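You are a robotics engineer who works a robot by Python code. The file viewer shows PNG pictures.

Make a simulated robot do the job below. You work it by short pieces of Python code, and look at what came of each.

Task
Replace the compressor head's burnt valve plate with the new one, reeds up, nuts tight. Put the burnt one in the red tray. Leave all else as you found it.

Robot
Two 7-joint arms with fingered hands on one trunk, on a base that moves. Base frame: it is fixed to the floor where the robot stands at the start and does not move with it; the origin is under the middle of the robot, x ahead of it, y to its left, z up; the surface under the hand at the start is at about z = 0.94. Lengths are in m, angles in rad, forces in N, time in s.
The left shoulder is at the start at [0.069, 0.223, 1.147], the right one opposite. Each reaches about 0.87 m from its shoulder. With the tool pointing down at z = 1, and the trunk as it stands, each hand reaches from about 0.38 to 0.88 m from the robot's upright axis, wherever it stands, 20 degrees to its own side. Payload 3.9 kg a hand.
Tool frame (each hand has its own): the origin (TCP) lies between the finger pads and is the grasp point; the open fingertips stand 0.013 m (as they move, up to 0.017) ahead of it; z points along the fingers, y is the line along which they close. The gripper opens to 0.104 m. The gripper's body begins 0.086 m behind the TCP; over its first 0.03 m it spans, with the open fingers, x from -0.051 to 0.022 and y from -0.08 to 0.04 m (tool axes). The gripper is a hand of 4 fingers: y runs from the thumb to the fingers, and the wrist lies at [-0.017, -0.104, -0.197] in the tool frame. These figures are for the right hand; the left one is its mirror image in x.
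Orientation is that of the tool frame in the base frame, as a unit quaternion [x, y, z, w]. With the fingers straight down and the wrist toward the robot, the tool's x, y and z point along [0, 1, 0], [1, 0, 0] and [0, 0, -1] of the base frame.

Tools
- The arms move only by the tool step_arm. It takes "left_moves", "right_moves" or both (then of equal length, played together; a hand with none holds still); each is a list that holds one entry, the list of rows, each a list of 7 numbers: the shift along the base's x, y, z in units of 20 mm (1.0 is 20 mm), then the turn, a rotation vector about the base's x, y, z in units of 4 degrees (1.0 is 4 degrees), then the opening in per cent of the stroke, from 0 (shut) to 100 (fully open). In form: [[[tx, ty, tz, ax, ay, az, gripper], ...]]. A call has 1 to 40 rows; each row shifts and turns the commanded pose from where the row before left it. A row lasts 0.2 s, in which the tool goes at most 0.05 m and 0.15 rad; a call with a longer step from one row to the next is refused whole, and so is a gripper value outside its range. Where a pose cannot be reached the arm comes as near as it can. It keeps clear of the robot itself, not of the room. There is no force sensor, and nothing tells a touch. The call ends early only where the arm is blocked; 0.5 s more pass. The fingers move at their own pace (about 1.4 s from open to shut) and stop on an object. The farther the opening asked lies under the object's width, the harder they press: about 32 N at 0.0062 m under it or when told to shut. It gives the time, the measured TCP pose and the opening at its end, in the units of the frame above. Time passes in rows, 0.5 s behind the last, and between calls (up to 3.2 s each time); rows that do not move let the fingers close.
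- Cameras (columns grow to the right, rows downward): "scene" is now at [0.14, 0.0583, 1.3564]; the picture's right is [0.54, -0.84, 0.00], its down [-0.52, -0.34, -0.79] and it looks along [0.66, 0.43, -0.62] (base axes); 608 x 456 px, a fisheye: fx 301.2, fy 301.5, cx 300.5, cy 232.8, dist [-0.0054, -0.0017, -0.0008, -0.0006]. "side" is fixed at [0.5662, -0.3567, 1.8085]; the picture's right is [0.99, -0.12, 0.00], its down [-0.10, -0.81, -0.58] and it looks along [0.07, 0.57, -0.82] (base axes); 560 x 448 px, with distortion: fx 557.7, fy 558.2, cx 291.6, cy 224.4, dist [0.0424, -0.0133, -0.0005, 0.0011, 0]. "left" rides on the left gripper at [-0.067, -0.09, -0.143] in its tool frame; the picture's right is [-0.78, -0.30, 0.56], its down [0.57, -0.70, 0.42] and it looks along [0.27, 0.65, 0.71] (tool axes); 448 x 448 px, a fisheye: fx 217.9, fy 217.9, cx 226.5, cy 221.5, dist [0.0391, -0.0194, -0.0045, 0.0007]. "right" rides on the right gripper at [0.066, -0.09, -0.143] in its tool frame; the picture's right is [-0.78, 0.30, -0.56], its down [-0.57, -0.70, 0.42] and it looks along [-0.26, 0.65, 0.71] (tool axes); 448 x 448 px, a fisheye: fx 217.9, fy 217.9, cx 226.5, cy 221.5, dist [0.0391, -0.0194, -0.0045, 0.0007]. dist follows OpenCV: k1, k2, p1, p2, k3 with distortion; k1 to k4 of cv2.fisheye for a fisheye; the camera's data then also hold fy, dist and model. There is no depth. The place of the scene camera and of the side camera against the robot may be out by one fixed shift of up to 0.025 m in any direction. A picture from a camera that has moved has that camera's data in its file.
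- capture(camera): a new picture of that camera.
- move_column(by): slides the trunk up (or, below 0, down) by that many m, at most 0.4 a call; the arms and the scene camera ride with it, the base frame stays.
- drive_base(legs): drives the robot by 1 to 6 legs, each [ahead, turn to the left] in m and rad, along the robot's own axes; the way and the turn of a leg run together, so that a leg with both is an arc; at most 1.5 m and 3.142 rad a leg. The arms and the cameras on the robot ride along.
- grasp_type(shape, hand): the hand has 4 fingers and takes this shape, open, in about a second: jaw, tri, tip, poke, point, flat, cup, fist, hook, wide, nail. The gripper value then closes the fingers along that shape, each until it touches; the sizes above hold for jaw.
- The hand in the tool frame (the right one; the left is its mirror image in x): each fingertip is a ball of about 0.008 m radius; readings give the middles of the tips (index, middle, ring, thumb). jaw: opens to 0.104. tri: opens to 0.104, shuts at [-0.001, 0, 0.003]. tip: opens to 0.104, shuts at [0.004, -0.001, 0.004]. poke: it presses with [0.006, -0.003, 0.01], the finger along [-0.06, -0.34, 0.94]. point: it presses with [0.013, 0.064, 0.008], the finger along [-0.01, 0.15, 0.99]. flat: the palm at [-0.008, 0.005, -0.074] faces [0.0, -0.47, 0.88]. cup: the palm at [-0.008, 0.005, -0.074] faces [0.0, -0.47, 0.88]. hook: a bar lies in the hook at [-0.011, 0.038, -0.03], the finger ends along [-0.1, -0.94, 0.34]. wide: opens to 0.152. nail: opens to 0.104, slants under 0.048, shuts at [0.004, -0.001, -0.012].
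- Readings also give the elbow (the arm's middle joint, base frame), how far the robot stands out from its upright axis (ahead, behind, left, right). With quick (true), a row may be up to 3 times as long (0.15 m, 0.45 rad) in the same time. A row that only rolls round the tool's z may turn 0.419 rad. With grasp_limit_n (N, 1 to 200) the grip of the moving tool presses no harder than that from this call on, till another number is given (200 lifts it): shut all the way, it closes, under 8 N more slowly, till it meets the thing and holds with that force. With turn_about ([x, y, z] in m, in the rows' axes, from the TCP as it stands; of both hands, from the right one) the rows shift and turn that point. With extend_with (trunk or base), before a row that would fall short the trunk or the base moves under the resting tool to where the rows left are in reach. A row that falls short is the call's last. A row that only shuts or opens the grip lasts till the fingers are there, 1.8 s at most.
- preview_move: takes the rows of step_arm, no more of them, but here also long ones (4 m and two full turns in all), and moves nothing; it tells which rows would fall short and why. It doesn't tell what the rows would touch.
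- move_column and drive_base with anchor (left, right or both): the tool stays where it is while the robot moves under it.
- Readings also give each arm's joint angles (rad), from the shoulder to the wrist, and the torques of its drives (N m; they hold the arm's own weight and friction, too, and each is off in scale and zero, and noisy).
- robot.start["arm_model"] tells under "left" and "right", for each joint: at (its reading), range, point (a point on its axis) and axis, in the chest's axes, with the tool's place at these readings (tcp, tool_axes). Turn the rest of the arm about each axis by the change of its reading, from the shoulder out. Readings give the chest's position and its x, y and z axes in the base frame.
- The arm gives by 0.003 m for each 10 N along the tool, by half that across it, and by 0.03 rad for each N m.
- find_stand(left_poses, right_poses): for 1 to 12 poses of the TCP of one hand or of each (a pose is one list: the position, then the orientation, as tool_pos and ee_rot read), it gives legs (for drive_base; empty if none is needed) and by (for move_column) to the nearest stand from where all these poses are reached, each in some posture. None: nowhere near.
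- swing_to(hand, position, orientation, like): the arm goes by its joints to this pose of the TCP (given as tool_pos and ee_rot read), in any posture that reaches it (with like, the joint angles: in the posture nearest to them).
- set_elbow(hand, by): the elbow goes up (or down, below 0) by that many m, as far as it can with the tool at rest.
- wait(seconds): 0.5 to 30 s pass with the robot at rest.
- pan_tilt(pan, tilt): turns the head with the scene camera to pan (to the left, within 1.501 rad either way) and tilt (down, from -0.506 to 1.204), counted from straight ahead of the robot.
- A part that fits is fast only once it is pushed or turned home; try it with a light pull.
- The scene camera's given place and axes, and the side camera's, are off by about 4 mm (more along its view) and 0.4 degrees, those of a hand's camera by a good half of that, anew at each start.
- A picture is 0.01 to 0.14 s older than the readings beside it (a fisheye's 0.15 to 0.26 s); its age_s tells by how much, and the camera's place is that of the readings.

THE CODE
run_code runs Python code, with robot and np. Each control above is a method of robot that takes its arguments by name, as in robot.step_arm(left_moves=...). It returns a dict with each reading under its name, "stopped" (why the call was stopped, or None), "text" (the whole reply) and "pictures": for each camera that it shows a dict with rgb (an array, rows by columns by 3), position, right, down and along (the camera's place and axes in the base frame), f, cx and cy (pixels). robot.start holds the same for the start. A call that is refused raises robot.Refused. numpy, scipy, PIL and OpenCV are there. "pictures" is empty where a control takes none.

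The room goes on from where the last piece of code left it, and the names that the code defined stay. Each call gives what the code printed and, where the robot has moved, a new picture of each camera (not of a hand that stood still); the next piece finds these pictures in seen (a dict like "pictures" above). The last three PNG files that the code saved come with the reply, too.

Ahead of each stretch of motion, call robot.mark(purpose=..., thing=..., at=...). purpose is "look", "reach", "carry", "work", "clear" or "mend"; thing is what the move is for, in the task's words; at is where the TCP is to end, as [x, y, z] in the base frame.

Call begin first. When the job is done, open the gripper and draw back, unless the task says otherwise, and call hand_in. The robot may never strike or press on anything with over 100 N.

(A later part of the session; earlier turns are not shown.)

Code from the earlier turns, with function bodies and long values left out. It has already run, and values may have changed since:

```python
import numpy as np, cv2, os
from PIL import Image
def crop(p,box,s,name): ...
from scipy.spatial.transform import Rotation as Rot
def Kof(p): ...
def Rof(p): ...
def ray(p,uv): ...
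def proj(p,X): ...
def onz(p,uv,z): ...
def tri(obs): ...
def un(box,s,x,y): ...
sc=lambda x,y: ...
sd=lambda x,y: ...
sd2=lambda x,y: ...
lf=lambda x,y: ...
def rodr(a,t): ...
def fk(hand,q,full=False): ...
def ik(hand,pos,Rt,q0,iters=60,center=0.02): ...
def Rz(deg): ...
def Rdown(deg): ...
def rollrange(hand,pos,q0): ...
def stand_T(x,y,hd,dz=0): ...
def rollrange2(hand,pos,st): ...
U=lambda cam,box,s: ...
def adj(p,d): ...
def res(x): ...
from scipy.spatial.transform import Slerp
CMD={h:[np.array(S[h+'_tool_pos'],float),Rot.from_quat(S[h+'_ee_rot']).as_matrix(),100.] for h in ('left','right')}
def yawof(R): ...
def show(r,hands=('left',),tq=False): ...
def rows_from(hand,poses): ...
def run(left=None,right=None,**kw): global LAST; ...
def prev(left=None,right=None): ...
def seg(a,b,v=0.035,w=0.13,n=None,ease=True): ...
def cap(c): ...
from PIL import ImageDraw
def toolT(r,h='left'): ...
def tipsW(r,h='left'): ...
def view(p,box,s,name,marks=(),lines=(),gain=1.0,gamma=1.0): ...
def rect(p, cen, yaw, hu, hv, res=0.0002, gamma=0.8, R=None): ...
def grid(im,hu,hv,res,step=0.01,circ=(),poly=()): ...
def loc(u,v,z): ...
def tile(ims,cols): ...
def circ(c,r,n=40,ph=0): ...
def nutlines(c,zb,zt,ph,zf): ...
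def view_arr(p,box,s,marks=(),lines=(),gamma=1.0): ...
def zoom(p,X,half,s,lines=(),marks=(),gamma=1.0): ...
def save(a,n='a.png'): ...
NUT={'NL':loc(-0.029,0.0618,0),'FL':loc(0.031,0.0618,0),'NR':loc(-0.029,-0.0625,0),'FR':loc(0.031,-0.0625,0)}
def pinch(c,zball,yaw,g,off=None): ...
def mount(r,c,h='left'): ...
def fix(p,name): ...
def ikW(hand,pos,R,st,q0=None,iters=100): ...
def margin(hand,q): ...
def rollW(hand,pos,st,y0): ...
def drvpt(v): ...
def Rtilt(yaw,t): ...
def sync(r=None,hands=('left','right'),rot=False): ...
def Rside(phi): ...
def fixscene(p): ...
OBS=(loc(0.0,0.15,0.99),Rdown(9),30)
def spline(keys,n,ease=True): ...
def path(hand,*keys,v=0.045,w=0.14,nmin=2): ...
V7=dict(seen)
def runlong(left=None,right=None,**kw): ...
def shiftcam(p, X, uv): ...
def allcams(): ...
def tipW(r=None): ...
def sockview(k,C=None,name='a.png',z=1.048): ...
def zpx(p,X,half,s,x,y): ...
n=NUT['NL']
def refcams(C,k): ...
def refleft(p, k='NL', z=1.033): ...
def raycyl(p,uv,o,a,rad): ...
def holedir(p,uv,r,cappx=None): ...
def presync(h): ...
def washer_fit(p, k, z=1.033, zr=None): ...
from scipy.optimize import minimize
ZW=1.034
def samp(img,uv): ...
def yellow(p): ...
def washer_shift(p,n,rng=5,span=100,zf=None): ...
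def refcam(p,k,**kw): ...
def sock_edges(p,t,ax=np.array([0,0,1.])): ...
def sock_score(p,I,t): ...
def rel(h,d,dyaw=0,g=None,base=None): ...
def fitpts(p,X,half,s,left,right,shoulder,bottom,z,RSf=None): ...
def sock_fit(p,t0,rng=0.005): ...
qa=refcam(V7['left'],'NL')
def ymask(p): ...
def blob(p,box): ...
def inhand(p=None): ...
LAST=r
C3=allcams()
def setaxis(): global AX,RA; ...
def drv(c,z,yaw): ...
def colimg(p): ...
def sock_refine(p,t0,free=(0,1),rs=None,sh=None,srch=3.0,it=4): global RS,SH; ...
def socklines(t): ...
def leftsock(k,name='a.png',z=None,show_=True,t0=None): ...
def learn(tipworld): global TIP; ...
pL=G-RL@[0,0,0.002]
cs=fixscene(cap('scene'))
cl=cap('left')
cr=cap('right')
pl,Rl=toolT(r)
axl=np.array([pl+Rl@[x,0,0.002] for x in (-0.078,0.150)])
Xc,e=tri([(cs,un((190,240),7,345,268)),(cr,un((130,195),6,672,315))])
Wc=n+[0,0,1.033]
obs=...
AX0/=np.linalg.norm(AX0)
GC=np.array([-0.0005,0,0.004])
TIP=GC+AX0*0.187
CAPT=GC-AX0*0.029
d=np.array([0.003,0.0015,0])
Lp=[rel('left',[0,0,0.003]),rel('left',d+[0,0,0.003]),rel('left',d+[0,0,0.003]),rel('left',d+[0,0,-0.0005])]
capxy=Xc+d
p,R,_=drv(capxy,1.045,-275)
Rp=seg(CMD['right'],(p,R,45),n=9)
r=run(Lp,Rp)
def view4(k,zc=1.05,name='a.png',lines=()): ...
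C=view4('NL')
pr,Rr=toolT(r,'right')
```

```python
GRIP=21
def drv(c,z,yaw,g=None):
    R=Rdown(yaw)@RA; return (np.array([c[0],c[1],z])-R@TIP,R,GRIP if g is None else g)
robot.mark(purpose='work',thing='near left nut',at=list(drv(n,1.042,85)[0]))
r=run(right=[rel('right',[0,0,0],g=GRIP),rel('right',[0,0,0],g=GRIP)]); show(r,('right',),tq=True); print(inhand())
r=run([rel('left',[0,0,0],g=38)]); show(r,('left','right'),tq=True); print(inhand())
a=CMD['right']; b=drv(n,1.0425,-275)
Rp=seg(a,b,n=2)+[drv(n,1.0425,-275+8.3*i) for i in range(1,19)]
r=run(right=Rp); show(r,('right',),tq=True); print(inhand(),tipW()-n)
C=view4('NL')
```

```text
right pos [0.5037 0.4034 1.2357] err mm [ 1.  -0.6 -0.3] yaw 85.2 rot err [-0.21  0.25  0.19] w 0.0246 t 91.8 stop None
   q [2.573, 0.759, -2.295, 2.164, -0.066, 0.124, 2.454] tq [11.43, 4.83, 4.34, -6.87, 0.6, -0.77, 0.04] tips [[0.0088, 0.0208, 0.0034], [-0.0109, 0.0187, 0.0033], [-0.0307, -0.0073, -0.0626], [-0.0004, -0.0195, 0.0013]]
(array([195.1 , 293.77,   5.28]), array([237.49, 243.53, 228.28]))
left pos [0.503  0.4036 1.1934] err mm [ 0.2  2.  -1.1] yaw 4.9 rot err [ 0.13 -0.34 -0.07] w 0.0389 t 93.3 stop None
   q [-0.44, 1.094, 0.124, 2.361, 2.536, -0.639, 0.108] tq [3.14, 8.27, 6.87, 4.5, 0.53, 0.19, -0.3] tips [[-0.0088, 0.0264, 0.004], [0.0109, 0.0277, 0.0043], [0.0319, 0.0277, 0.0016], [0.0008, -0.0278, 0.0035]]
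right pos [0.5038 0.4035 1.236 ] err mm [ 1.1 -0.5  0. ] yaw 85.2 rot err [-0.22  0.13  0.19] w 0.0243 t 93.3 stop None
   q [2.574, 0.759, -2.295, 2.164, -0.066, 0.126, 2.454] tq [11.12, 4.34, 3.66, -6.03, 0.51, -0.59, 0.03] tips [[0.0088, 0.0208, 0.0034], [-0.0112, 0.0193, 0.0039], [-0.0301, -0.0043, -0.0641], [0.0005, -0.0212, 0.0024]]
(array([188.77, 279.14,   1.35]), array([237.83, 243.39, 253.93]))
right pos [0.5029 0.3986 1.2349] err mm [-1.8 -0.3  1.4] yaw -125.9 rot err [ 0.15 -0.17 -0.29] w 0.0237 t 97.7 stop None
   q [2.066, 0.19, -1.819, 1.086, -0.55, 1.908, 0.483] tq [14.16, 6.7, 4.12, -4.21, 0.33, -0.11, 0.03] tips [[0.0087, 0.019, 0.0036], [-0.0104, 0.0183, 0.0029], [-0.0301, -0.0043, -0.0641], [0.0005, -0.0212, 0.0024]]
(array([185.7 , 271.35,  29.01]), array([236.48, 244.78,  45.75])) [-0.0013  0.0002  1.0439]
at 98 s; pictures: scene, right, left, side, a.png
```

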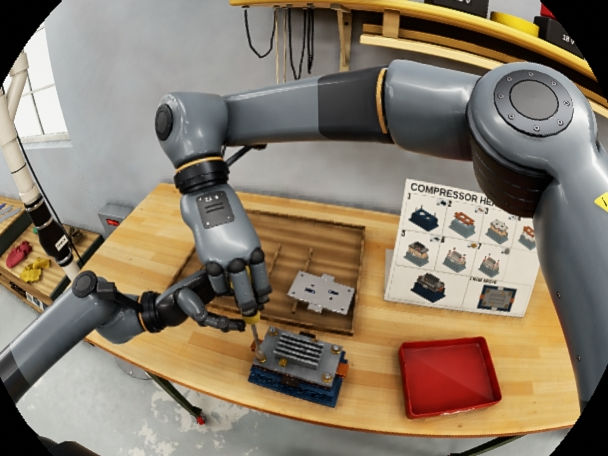

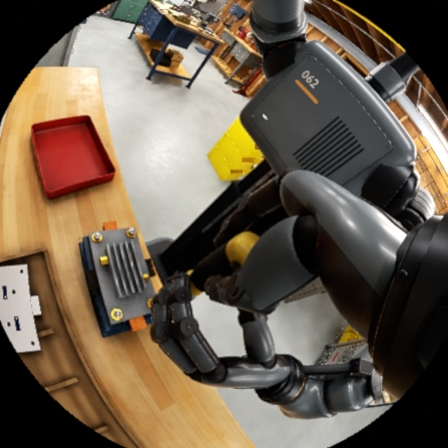

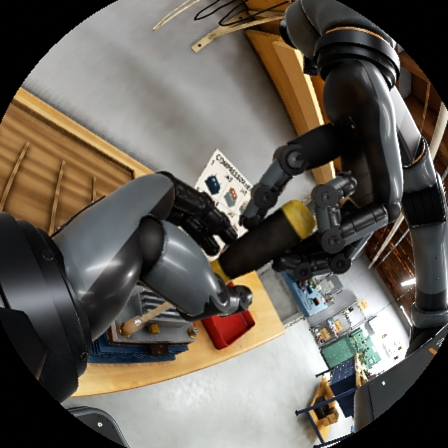

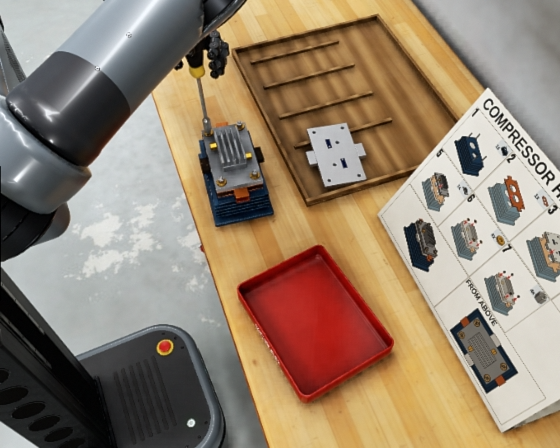

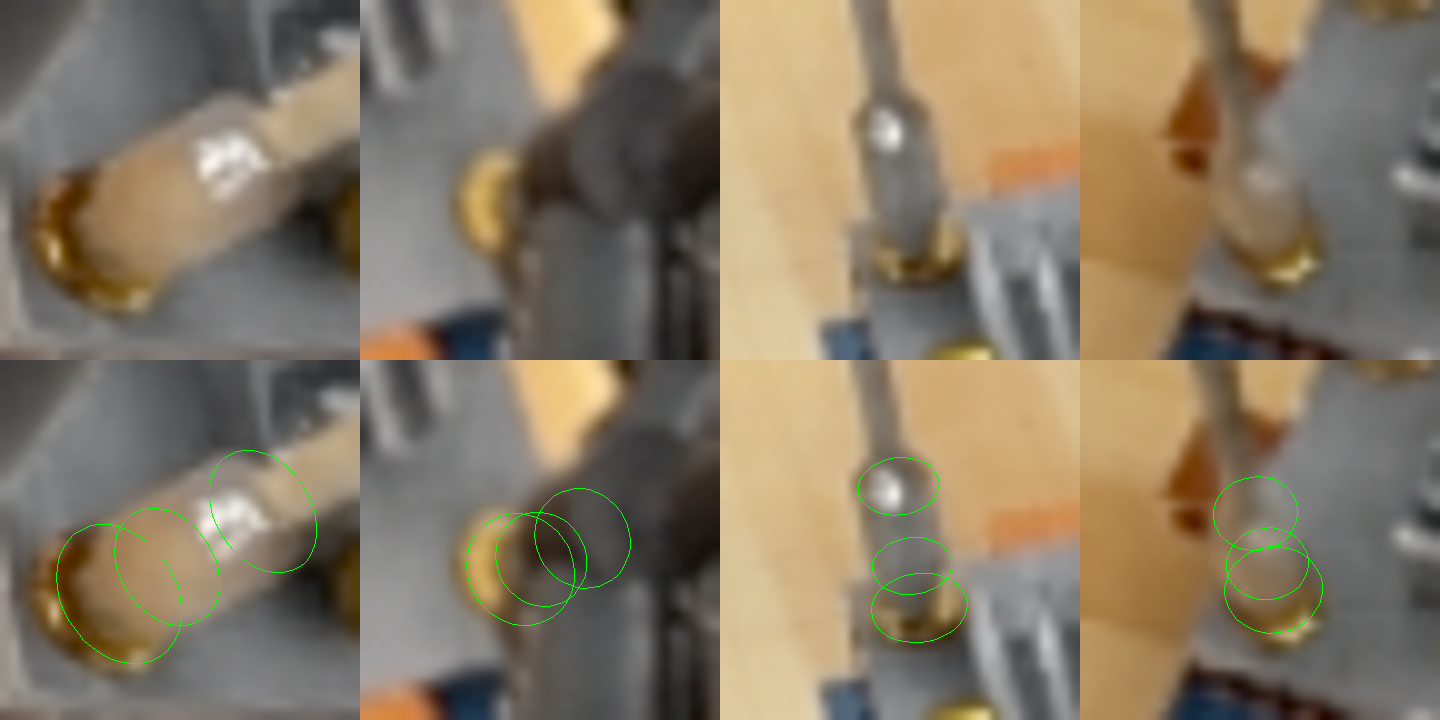

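```python
Cmid=C
Rp=[drv(n,1.041,-125.6+8.42*i) for i in range(1,26)]
r=run(right=Rp); show(r,('right',),tq=True); print(tipW()-n)
C=view4('NL')
save(np.hstack([view_arr(Cmid['right'],(150,205,280,325),5,gamma=0.5),view_arr(C['right'],(150,205,280,325),5,gamma=0.5)]),'b.png')
```

```text
right pos [0.5044 0.3976 1.2372] err mm [ 0.7 -1.2  5.2] yaw 84.9 rot err [0.36 0.23 0.06] w 0.0238 t 103.1 stop None
   q [1.88, 0.915, -1.508, 2.011, -1.438, 0.709, -2.765] tq [11.37, 2.64, 4.81, -3.06, 0.37, 0.05, -0.07] tips [[0.0087, 0.019, 0.0036], [-0.0104, 0.0183, 0.0029], [-0.0301, -0.0043, -0.0641], [0.0005, -0.0212, 0.0024]]
[-0.     -0.      1.0462]
at 103 s; pictures: scene, right, side, a.png, b.png
```

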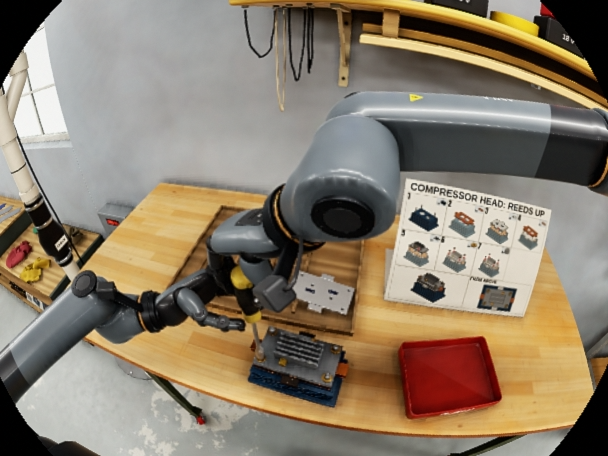

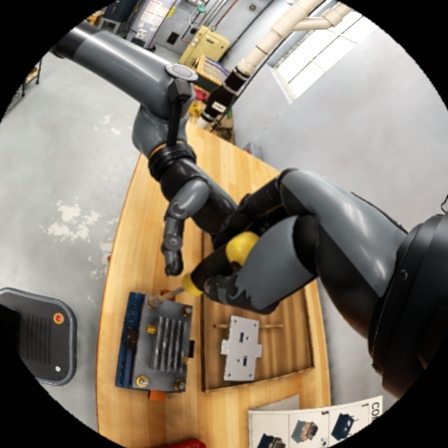

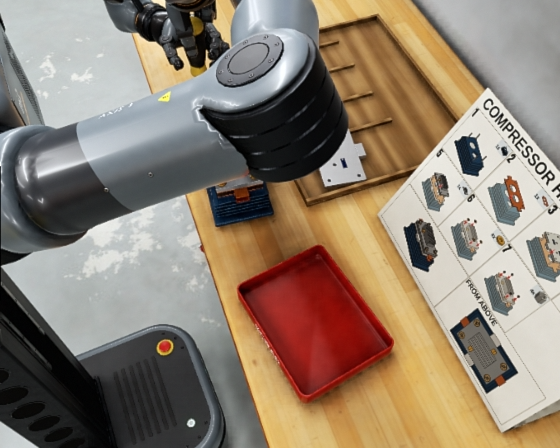

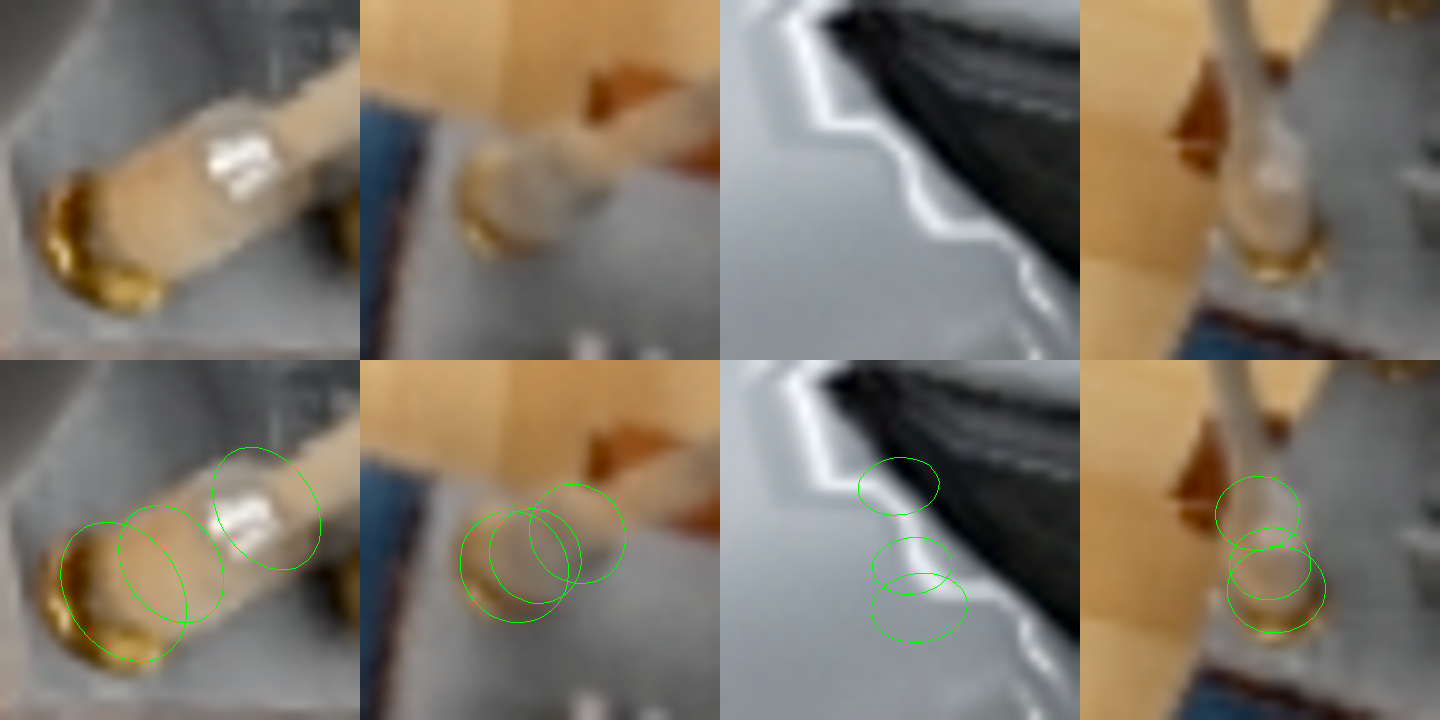

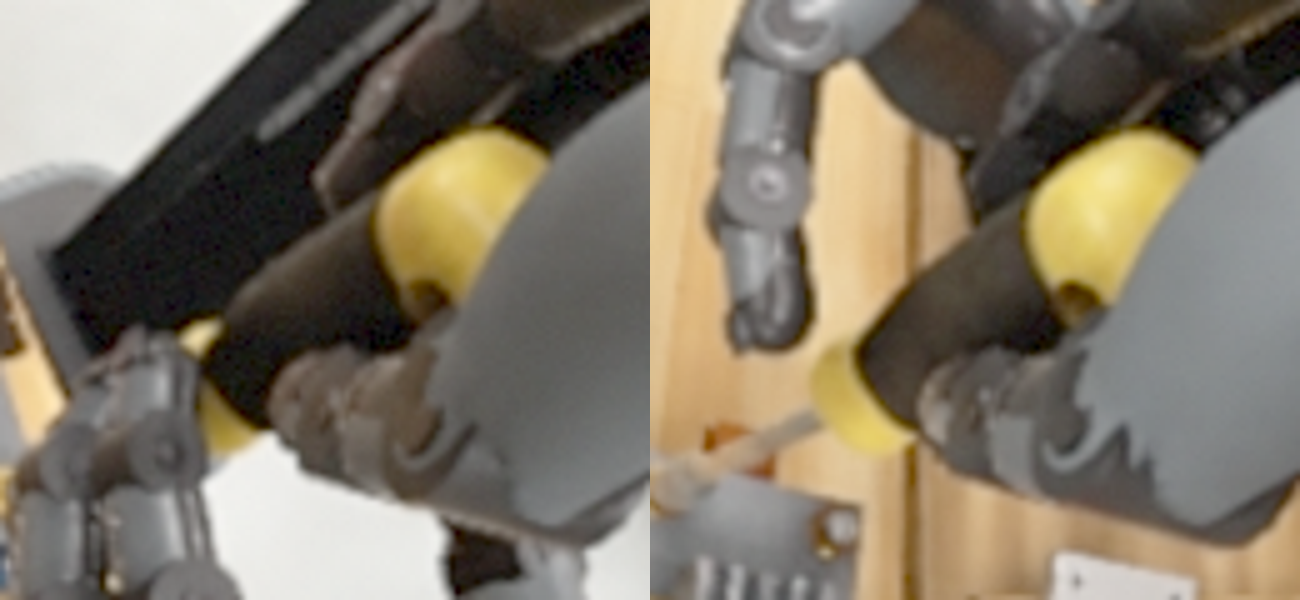

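```python
sync(hands=('left',)); pl,Rl,_=CMD['left']
Rm=Slerp([0,1],Rot.from_matrix([Rl,Rdown(9)]))(0.5).as_matrix()
Lp=path('left',(pl-0.05*Rl[:,2],Rl,50),(np.array([0.515,0.487,1.10]),Rm,40),OBS,v=0.04,w=0.14)
def rollpath(c,z,y0,y1,nrow,z1=None,c1=None):
    out=[]
    for i in range(1,nrow+1):
        s=i/nrow; a=0.15; 
        e=(s*s/(2*a) if s<a else (s-a/2 if s<1-a else 1-a-(1-s)**2/(2*a)))/(1-a)
        cc=np.array(c)+(0 if c1 is None else (np.array(c1)-c)*e)
        out.append(drv(cc,z if z1 is None else z+(z1-z)*e,y0+(y1-y0)*e))
    return out
presync('right')
Rp=[drv(n,1.048,85),drv(n,1.054,85)]+rollpath(n,1.054,85,-275,27)
print(prev(Lp,Rp[:len(Lp)]))
robot.mark(purpose='work',thing='near left nut',at=list(Rp[-1][0]))
r=run(Lp,Rp+[Rp[-1]],quick=True); show(r,('left','right'),tq=True); print(tipW()-n)
o,q=leftsock('NL')
save(np.hstack([view_arr(V7['left'],(308,168,354,216),14,gamma=0.7),view_arr(q,(308,168,354,216),14,gamma=0.7)]),'b.png')
```

```text
every row is in reach
left fingertips at the last pose, as now bent (base frame): [[0.547, 0.487, 0.986], [0.545, 0.507, 0.986], [0.542, 0.528, 0.989], [0.491, 0.488, 0.987]]
right fingertips at the last pose, as now bent (base frame): [[0.508, 0.379, 1.239], [0.49, 0.384, 1.24], [0.477, 0.414, 1.306], [0.509, 0.42, 1.238]]
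left pos [0.5203 0.4923 0.9918] err mm [1.3 1.6 1.8] yaw 8.8 rot err [ 0.07  0.09 -0.24] w 0.0306 t 109.7 stop None
   q [-0.037, 1.223, -0.71, 2.416, 0.208, -1.03, 1.08] tq [4.88, 8.69, 6.4, 5.9, -1.33, 0.42, -0.21] tips [[-0.0084, 0.0225, 0.004], [0.0108, 0.0241, 0.0035], [0.032, 0.0239, 0.0009], [0.0007, -0.0238, 0.0032]]
right pos [0.5049 0.399  1.2424] err mm [ 1.2  0.2 -2.6] yaw 85.2 rot err [-0.21  0.25  0.19] w 0.0221 t 109.7 stop None
   q [2.585, 0.78, -2.302, 2.173, -0.075, 0.138, 2.456] tq [11.59, 5.65, 4.51, -7.05, 0.61, -0.66, 0.05] tips [[0.0088, 0.0199, 0.0041], [-0.0112, 0.019, 0.0034], [-0.0301, -0.0043, -0.0641], [0.0005, -0.0212, 0.0024]]
[ 0.0004 -0.0006  1.0514]
socket - nut mm [0.64 0.67] z 1.0514 rms 0.37 | free z [   0.7    0.7 1051.3]
at 110 s; pictures: scene, right, left, side, a.png, b.png
```

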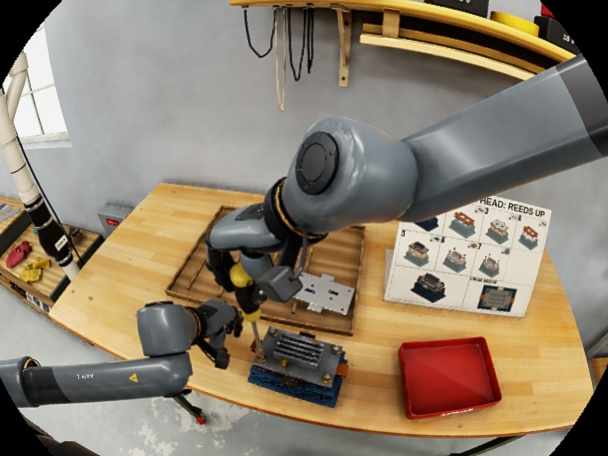

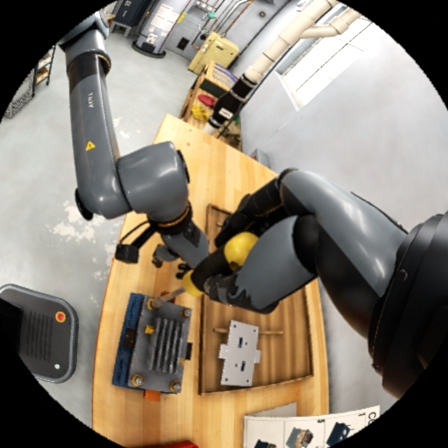

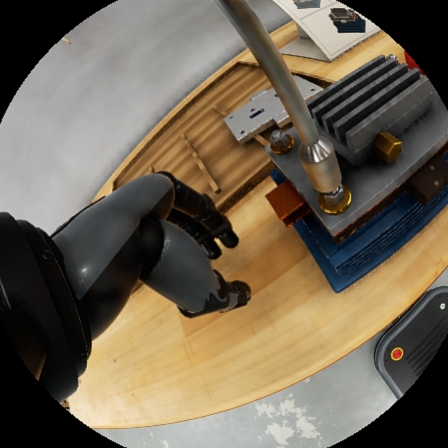

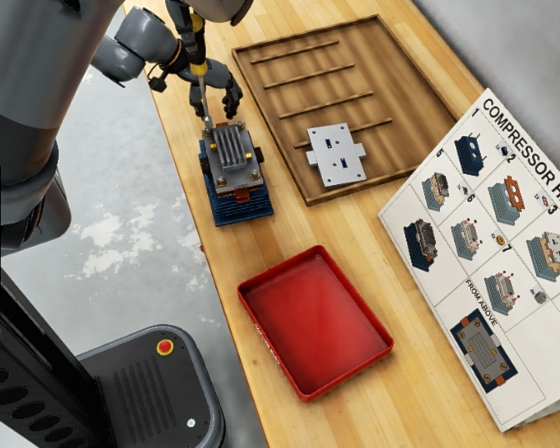

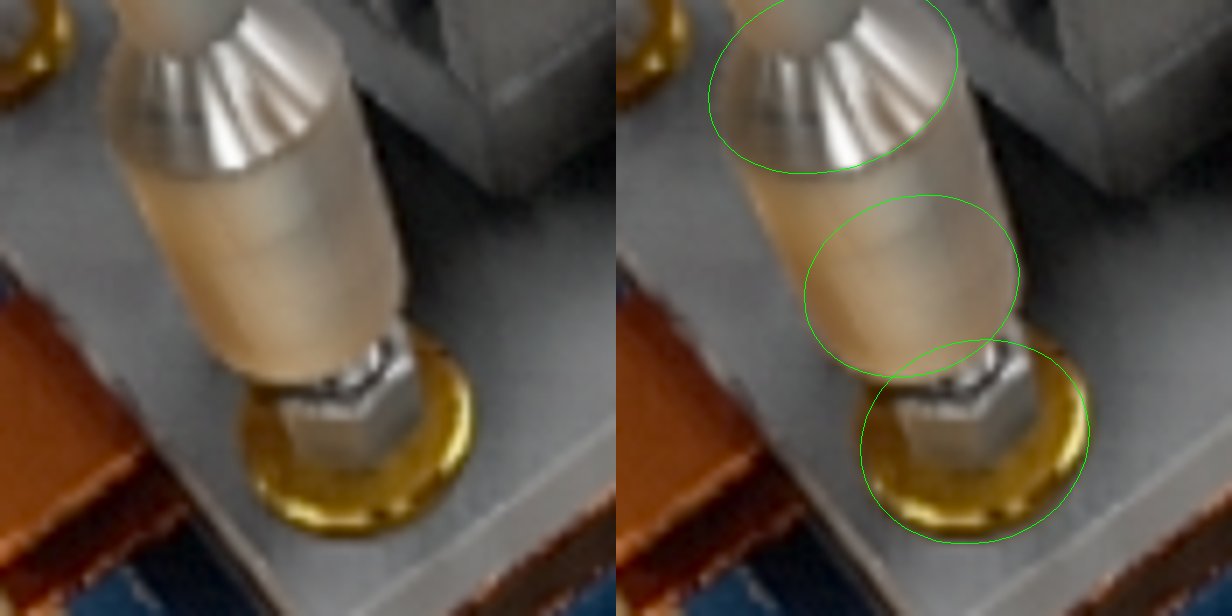

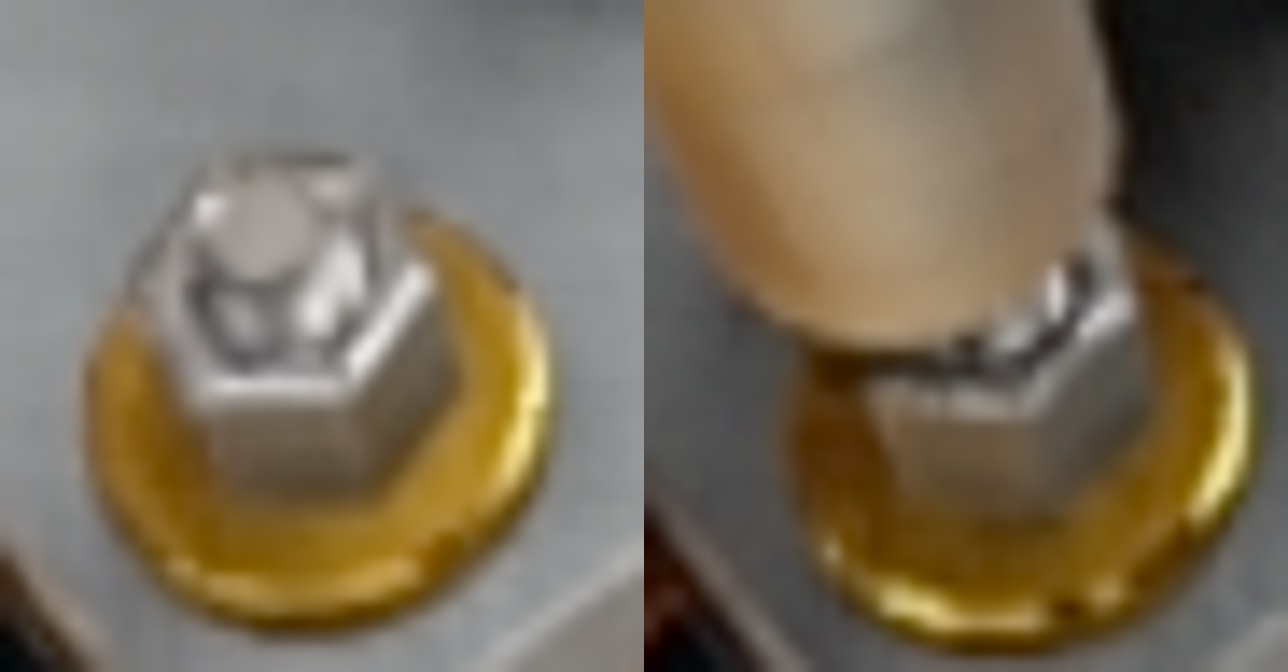

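```python
RN=0.0052
def nut_fit(q,k,zr=(1.040,1.054),c=None):
    n=NUT[k] if c is None else c; a=q['rgb'].astype(float); I=(a.min(2)*0.7+a.mean(2)*0.3)**0.6
    d=q['position']-n; a0=np.arctan2(d[1],d[0]); s=np.linspace(0.12,0.88,7)[:,None]
    def score(z,ph):
        tot=0;wt=0
        for i in range(6):
            t1=np.radians(ph+60*i); t2=t1+np.pi/3; w=np.cos((t1+t2)/2-a0)
            if w<0.35: continue
            A=RN*np.array([np.cos(t1),np.sin(t1),0]); B=RN*np.array([np.cos(t2),np.sin(t2),0]); X=n+A+(B-A)*s+[0,0,z]
            U=proj(q,X); T=U[-1]-U[0]; N=np.array([-T[1],T[0]])/np.linalg.norm(T)
            if N@(proj(q,X[3]-[0,0,0.001])-U[3])<0: N=-N
            tot+=w*np.mean(samp(I,U-0.6*N)-samp(I,U+1.2*N)); wt+=w
        return tot/wt
    g=[(-score(z,ph),z,ph) for z in np.arange(zr[0],zr[1],0.0004) for ph in range(-30,30,5)]
    b=min(g); o=minimize(lambda x:-score(x[0]*1e-3,x[1]*10),[b[1]*1e3,b[2]/10],method='Nelder-Mead',options=dict(initial_simplex=np.array([b[1]*1e3,b[2]/10])+[[0,0],[.3,0],[0,.3]],xatol=.02,fatol=1e-3))
    return round(o.x[0]*1e-3,5),round(o.x[1]*10,1),round(-o.fun,2)
for nm,p in (('start',V7['left']),('51deg',C3['left']),('now',q)):
    print(nm,nut_fit(refcam(p,'NL'),'NL',(1.040,1.046)),nut_fit(refcam(p,'FL'),'FL',(1.040,1.046)))
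```

```text
start (np.float64(1.04086), np.float64(-0.6), np.float64(8.07)) (np.float64(1.04156), np.float64(9.7), np.float64(6.61))
51deg (np.float64(1.04124), np.float64(-11.7), np.float64(9.82)) (np.float64(1.04164), np.float64(13.2), np.float64(7.23))
now (np.float64(1.04589), np.float64(-21.9), np.float64(5.21)) (np.float64(1.04175), np.float64(14.0), np.float64(4.71))
at 110 s; pictures: none, as the robot has not moved
```

```python
print(nut_fit(q,'NL',(1.040,1.0435)))
ZH={k:1.045 for k in NUT}     # height at which the socket stands on each nut
def seat_turn(k,y0,y1,off,zc,rise=0.001,pre=0.004,nrow=33,quick=True):
    n=NUT[k]; global TIP
    CMD['right'][0]=toolT(LAST,'right')[0]+[0,0,0.0012]
    Rp=[drv(n,zc+0.003,y0),drv(n,zc-0.001,y0),drv(n,zc-pre,y0)]+rollpath(n,zc-pre,y0,y1,nrow,z1=zc-pre+rise)
    r=run(right=Rp,quick=quick); return r
def lift_back(k,y0,y1,zc,nrow=26,k2=None):
    n=NUT[k]; presync('right')
    Rp=[drv(n,zc+0.002,y0),drv(n,zc+0.009,y0)]+rollpath(n,zc+0.009,y0,y1,nrow)
    return run(right=Rp+[Rp[-1]],quick=True)
learn(n+o); setaxis(); print(TIP)
r=seat_turn('NL',-275,85,o,1.046); show(r,('right',),tq=True); print(tipW()-n)
o2,q2=leftsock('NL',name='b.png')
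r=lift_back('NL',85,-275,1.047); show(r,('right',),tq=True); print(tipW()-n)
o,q=leftsock('NL'); print(nut_fit(q,'NL',(1.040,1.0455)))
ims=[grid(rect(qq,n+[0,0,1.042],0,0.012,0.012,res=0.00005,gamma=0.7),0.012,0.012,0.00005,step=0,poly=[[(0.0052*np.cos(a),0.0052*np.sin(a)) for a in np.radians(np.arange(0,361,60))]]) for qq in (qa,q)]
save(np.hstack(ims),'c.png')
```

```text
(np.float64(1.04175), np.float64(-2.3), np.float64(4.98))
[-0.0006 -0.0085  0.1908]
right pos [0.5028 0.3985 1.2327] err mm [-0.8 -0.2 -1.3] yaw 84.5 rot err [-0.23  0.33 -0.49] w 0.0227 t 117.3 stop None
   q [1.881, 0.904, -1.515, 2.009, -1.442, 0.714, -2.751] tq [13.96, 4.87, 8.08, -4.13, 0.77, -0.91, 0.03] tips [[0.0081, 0.0191, 0.0037], [-0.0109, 0.0182, 0.004], [-0.0303, -0.0039, -0.064], [0.0005, -0.0212, 0.0024]]
[-0.0019 -0.001   1.0417]
socket - nut mm [ 0.56 -0.46] z 1.0417 rms 0.61 | free z [  -1.5    0.1 1045. ]
right pos [0.504  0.3986 1.2434] err mm [ 0.4 -0.1 -3.6] yaw 84.8 rot err [-0.35  0.1  -0.16] w 0.0227 t 123.6 stop None
   q [2.613, 0.771, -2.313, 2.176, -0.035, 0.147, 2.44] tq [11.22, 5.74, 4.4, -7.26, 0.59, -0.61, 0.03] tips [[0.0092, 0.0187, 0.0035], [-0.0113, 0.0199, 0.0031], [-0.03, -0.0056, -0.0598], [0.0005, -0.0212, 0.0024]]
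[ 0.     -0.0013  1.0524]
socket - nut mm [ 0.82 -0.74] z 1.0524 rms 0.44 | free z [  -1.1   -0.2 1055.6]
(np.float64(1.04273), np.float64(-1.9), np.float64(3.61))
at 124 s; pictures: scene, side, b.png, a.png, c.png
```

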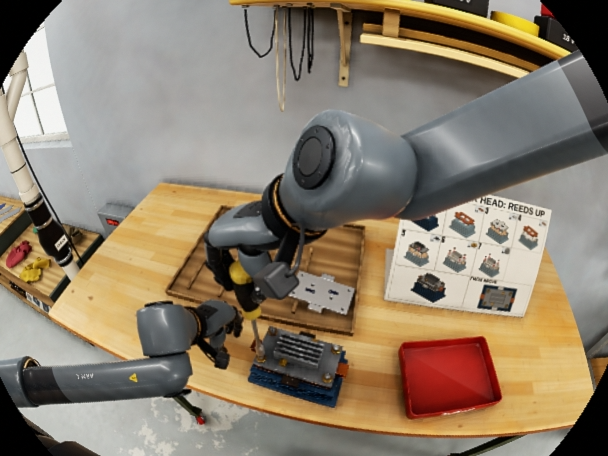

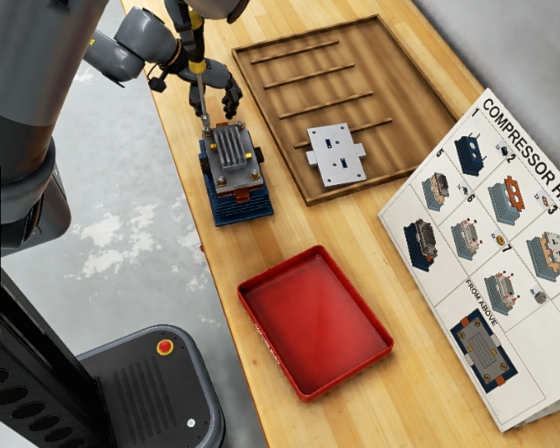

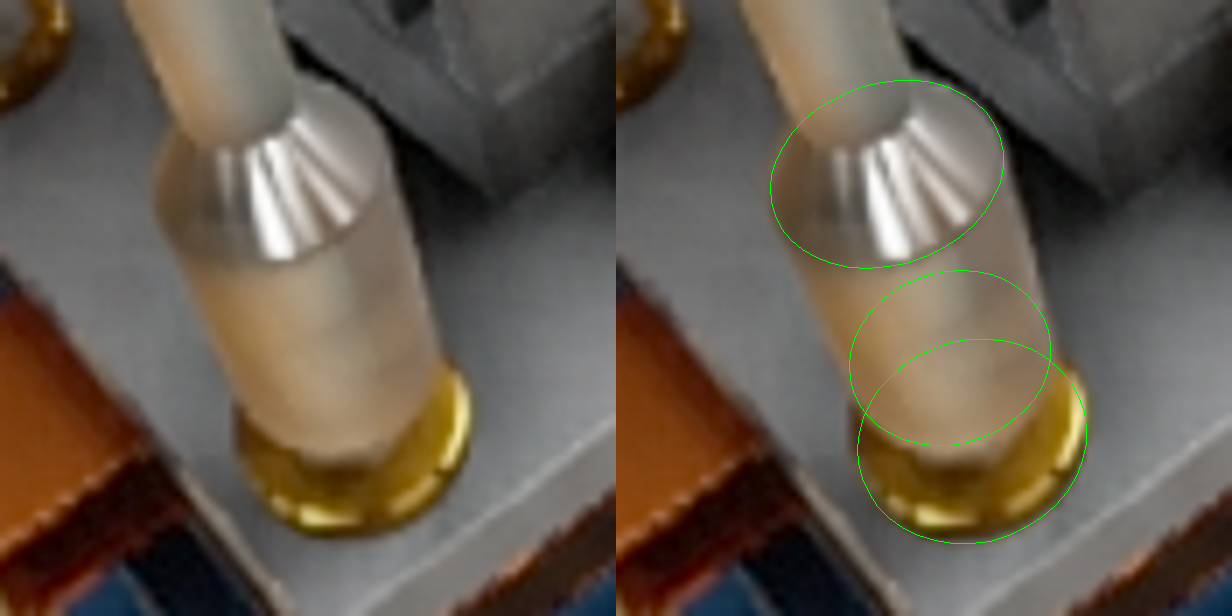

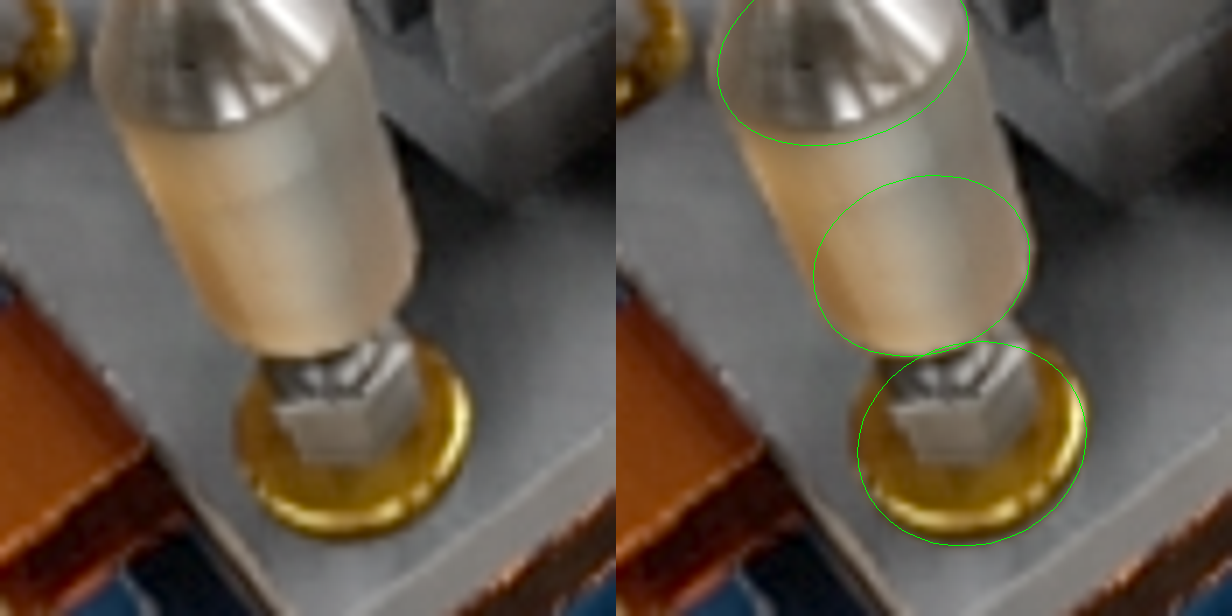

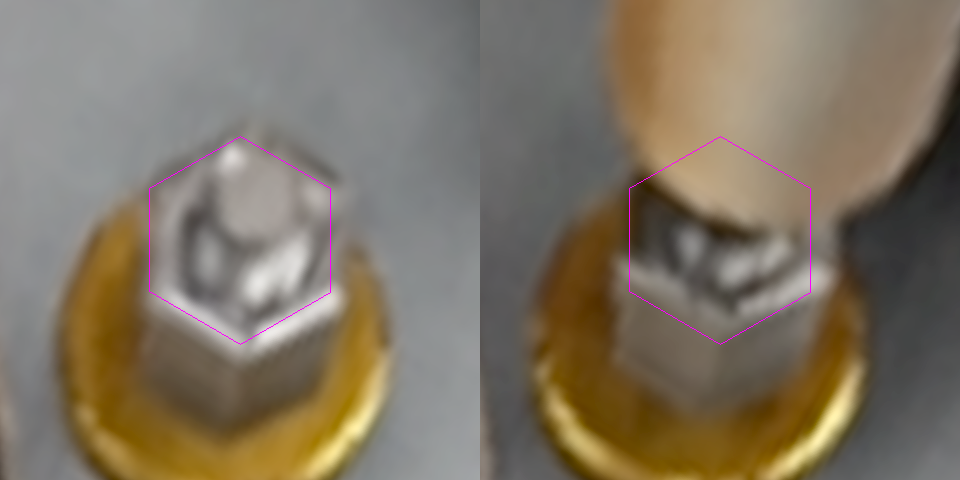

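```python
def nutstrip(qs,k='NL',name='c.png',z=1.034):
    n=NUT[k]; d=qs[0]['position']-n; a0=np.arctan2(d[1],d[0]); e=np.array([np.cos(a0),np.sin(a0),0]); s=np.array([-e[1],e[0],0]); ims=[]
    for qq in qs:
        res=0.00006; hh=np.arange(0.026,-0.006,-res); ww=np.arange(-0.011,0.011,res); Ww,Hh=np.meshgrid(ww,hh)
        X=n+e*0.0048+Ww.reshape(-1,1)*s+np.c_[0*Hh.ravel(),0*Hh.ravel(),z+Hh.ravel()]
        uv=proj(qq,X).astype(np.float32).reshape(*Hh.shape,2); im=cv2.remap(qq['rgb'],uv[...,0],uv[...,1],cv2.INTER_CUBIC)
        I_=Image.fromarray((255*(im/255.)**0.65).astype(np.uint8)); dd=ImageDraw.Draw(I_)
        for mm in range(0,22,2):
            y=(0.026-mm*1e-3)/res; dd.line([0,y,14,y],fill=(0,255,0)); dd.text((16,y-5),str(mm),fill=(0,255,0)); dd.line([len(ww)//2-3,y,len(ww)//2+3,y],fill=(0,255,0))
        ims.append(np.array(I_))
    save(np.hstack(ims),name)
QS=[qa,q]
r=seat_turn('NL',-275,85,o,1.046,pre=0.0035); show(r,('right',),tq=True); print(tipW()-n)
o2,q2=leftsock('NL',name='b.png')
nutstrip(QS+[q2])
```

```text
right pos [0.5018 0.3987 1.2337] err mm [-1.8  0.  -0.8] yaw 84.7 rot err [-0.02 -0.14 -0.28] w 0.0236 t 131.3 stop None
   q [1.871, 0.906, -1.496, 2.011, -1.452, 0.73, -2.747] tq [14.4, 4.46, 8.05, -3.79, 0.63, -0.94, 0.13] tips [[0.0092, 0.0187, 0.0035], [-0.0113, 0.0199, 0.0031], [-0.0303, -0.0058, -0.0592], [0.0004, -0.0218, 0.0024]]
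[-0.0014 -0.0001  1.0427]
socket - nut mm [ 0.43 -0.52] z 1.0427 rms 0.56 | free z [  -1.4   -0.1 1045.5]
at 131 s; pictures: scene, right, side, b.png, c.png
```

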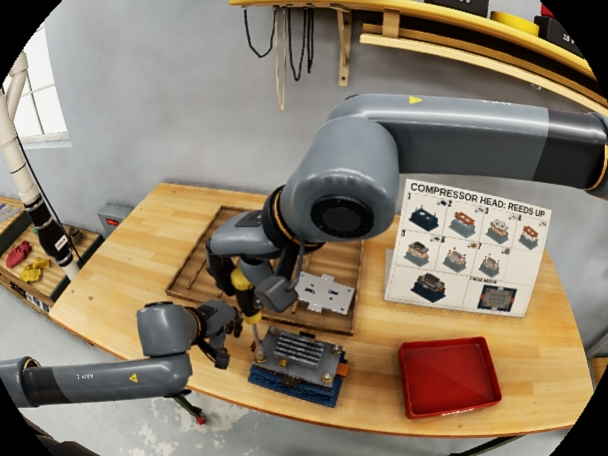

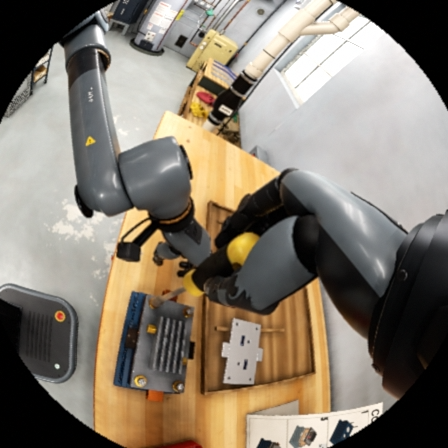

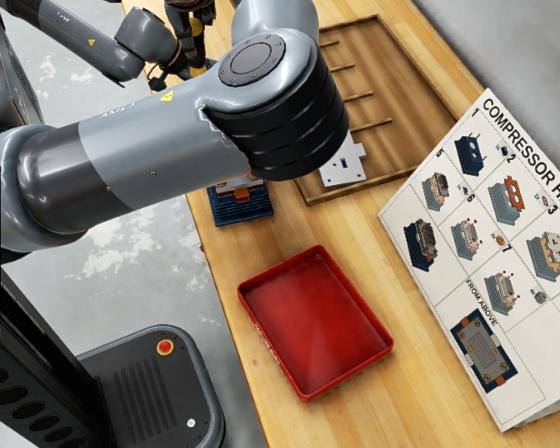

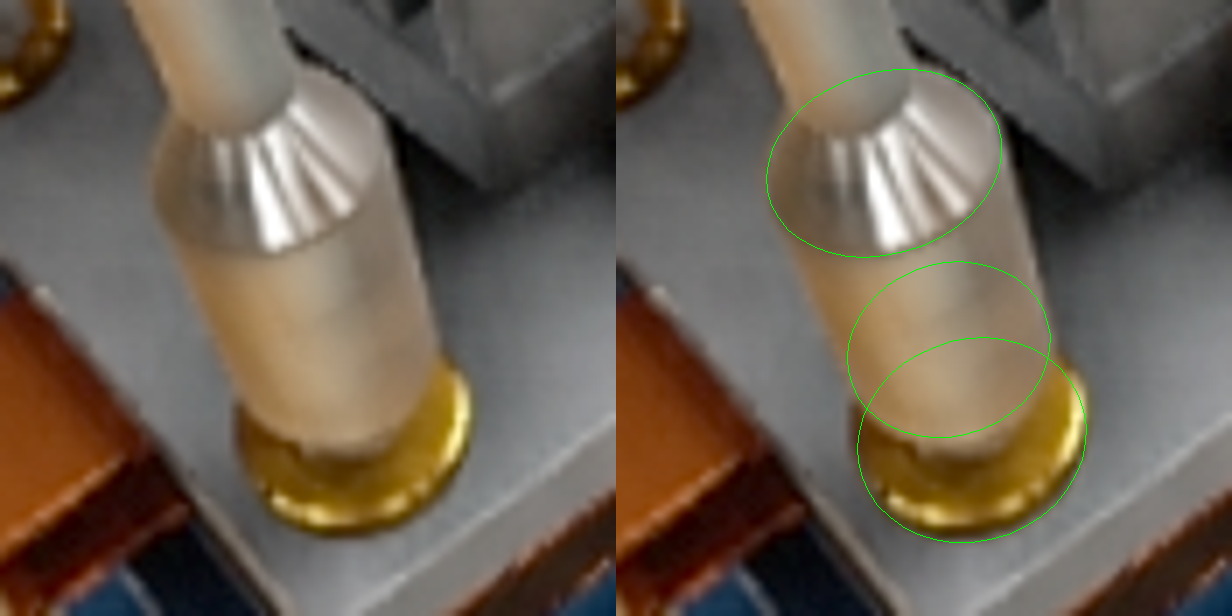

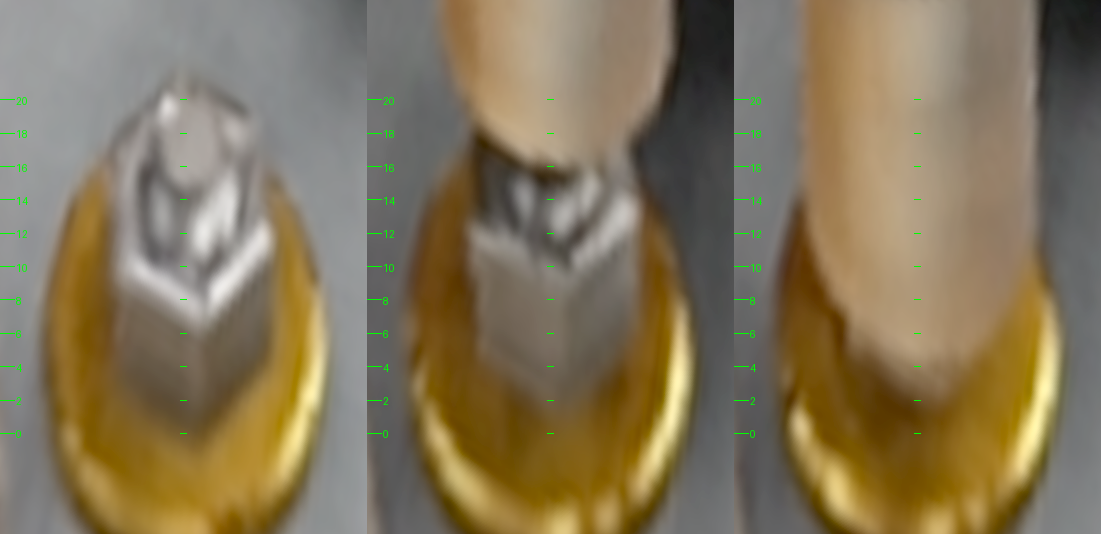

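```python
r=lift_back('NL',85,-275,1.0485); show(r,('right',)); print(tipW()-n)
o,q=leftsock('NL'); print(nut_fit(q,'NL',(1.040,1.0465))); QS.append(q)
nutstrip(QS)
```

```text
right pos [0.5039 0.3988 1.2481] err mm [ 0.3  0.1 -0.4] yaw 84.7 rot err [ 0.13  0.54 -0.26] w 0.0228 t 137.4 stop None
[-0.0015  0.0005  1.0571]
socket - nut mm [-2.01  3.01] z 1.0571 rms 0.49 | free z [  -2.7    3.2 1058.1]
(np.float64(1.04354), np.float64(-1.9), np.float64(3.88))
at 137 s; pictures: scene, right, side, a.png, c.png
```

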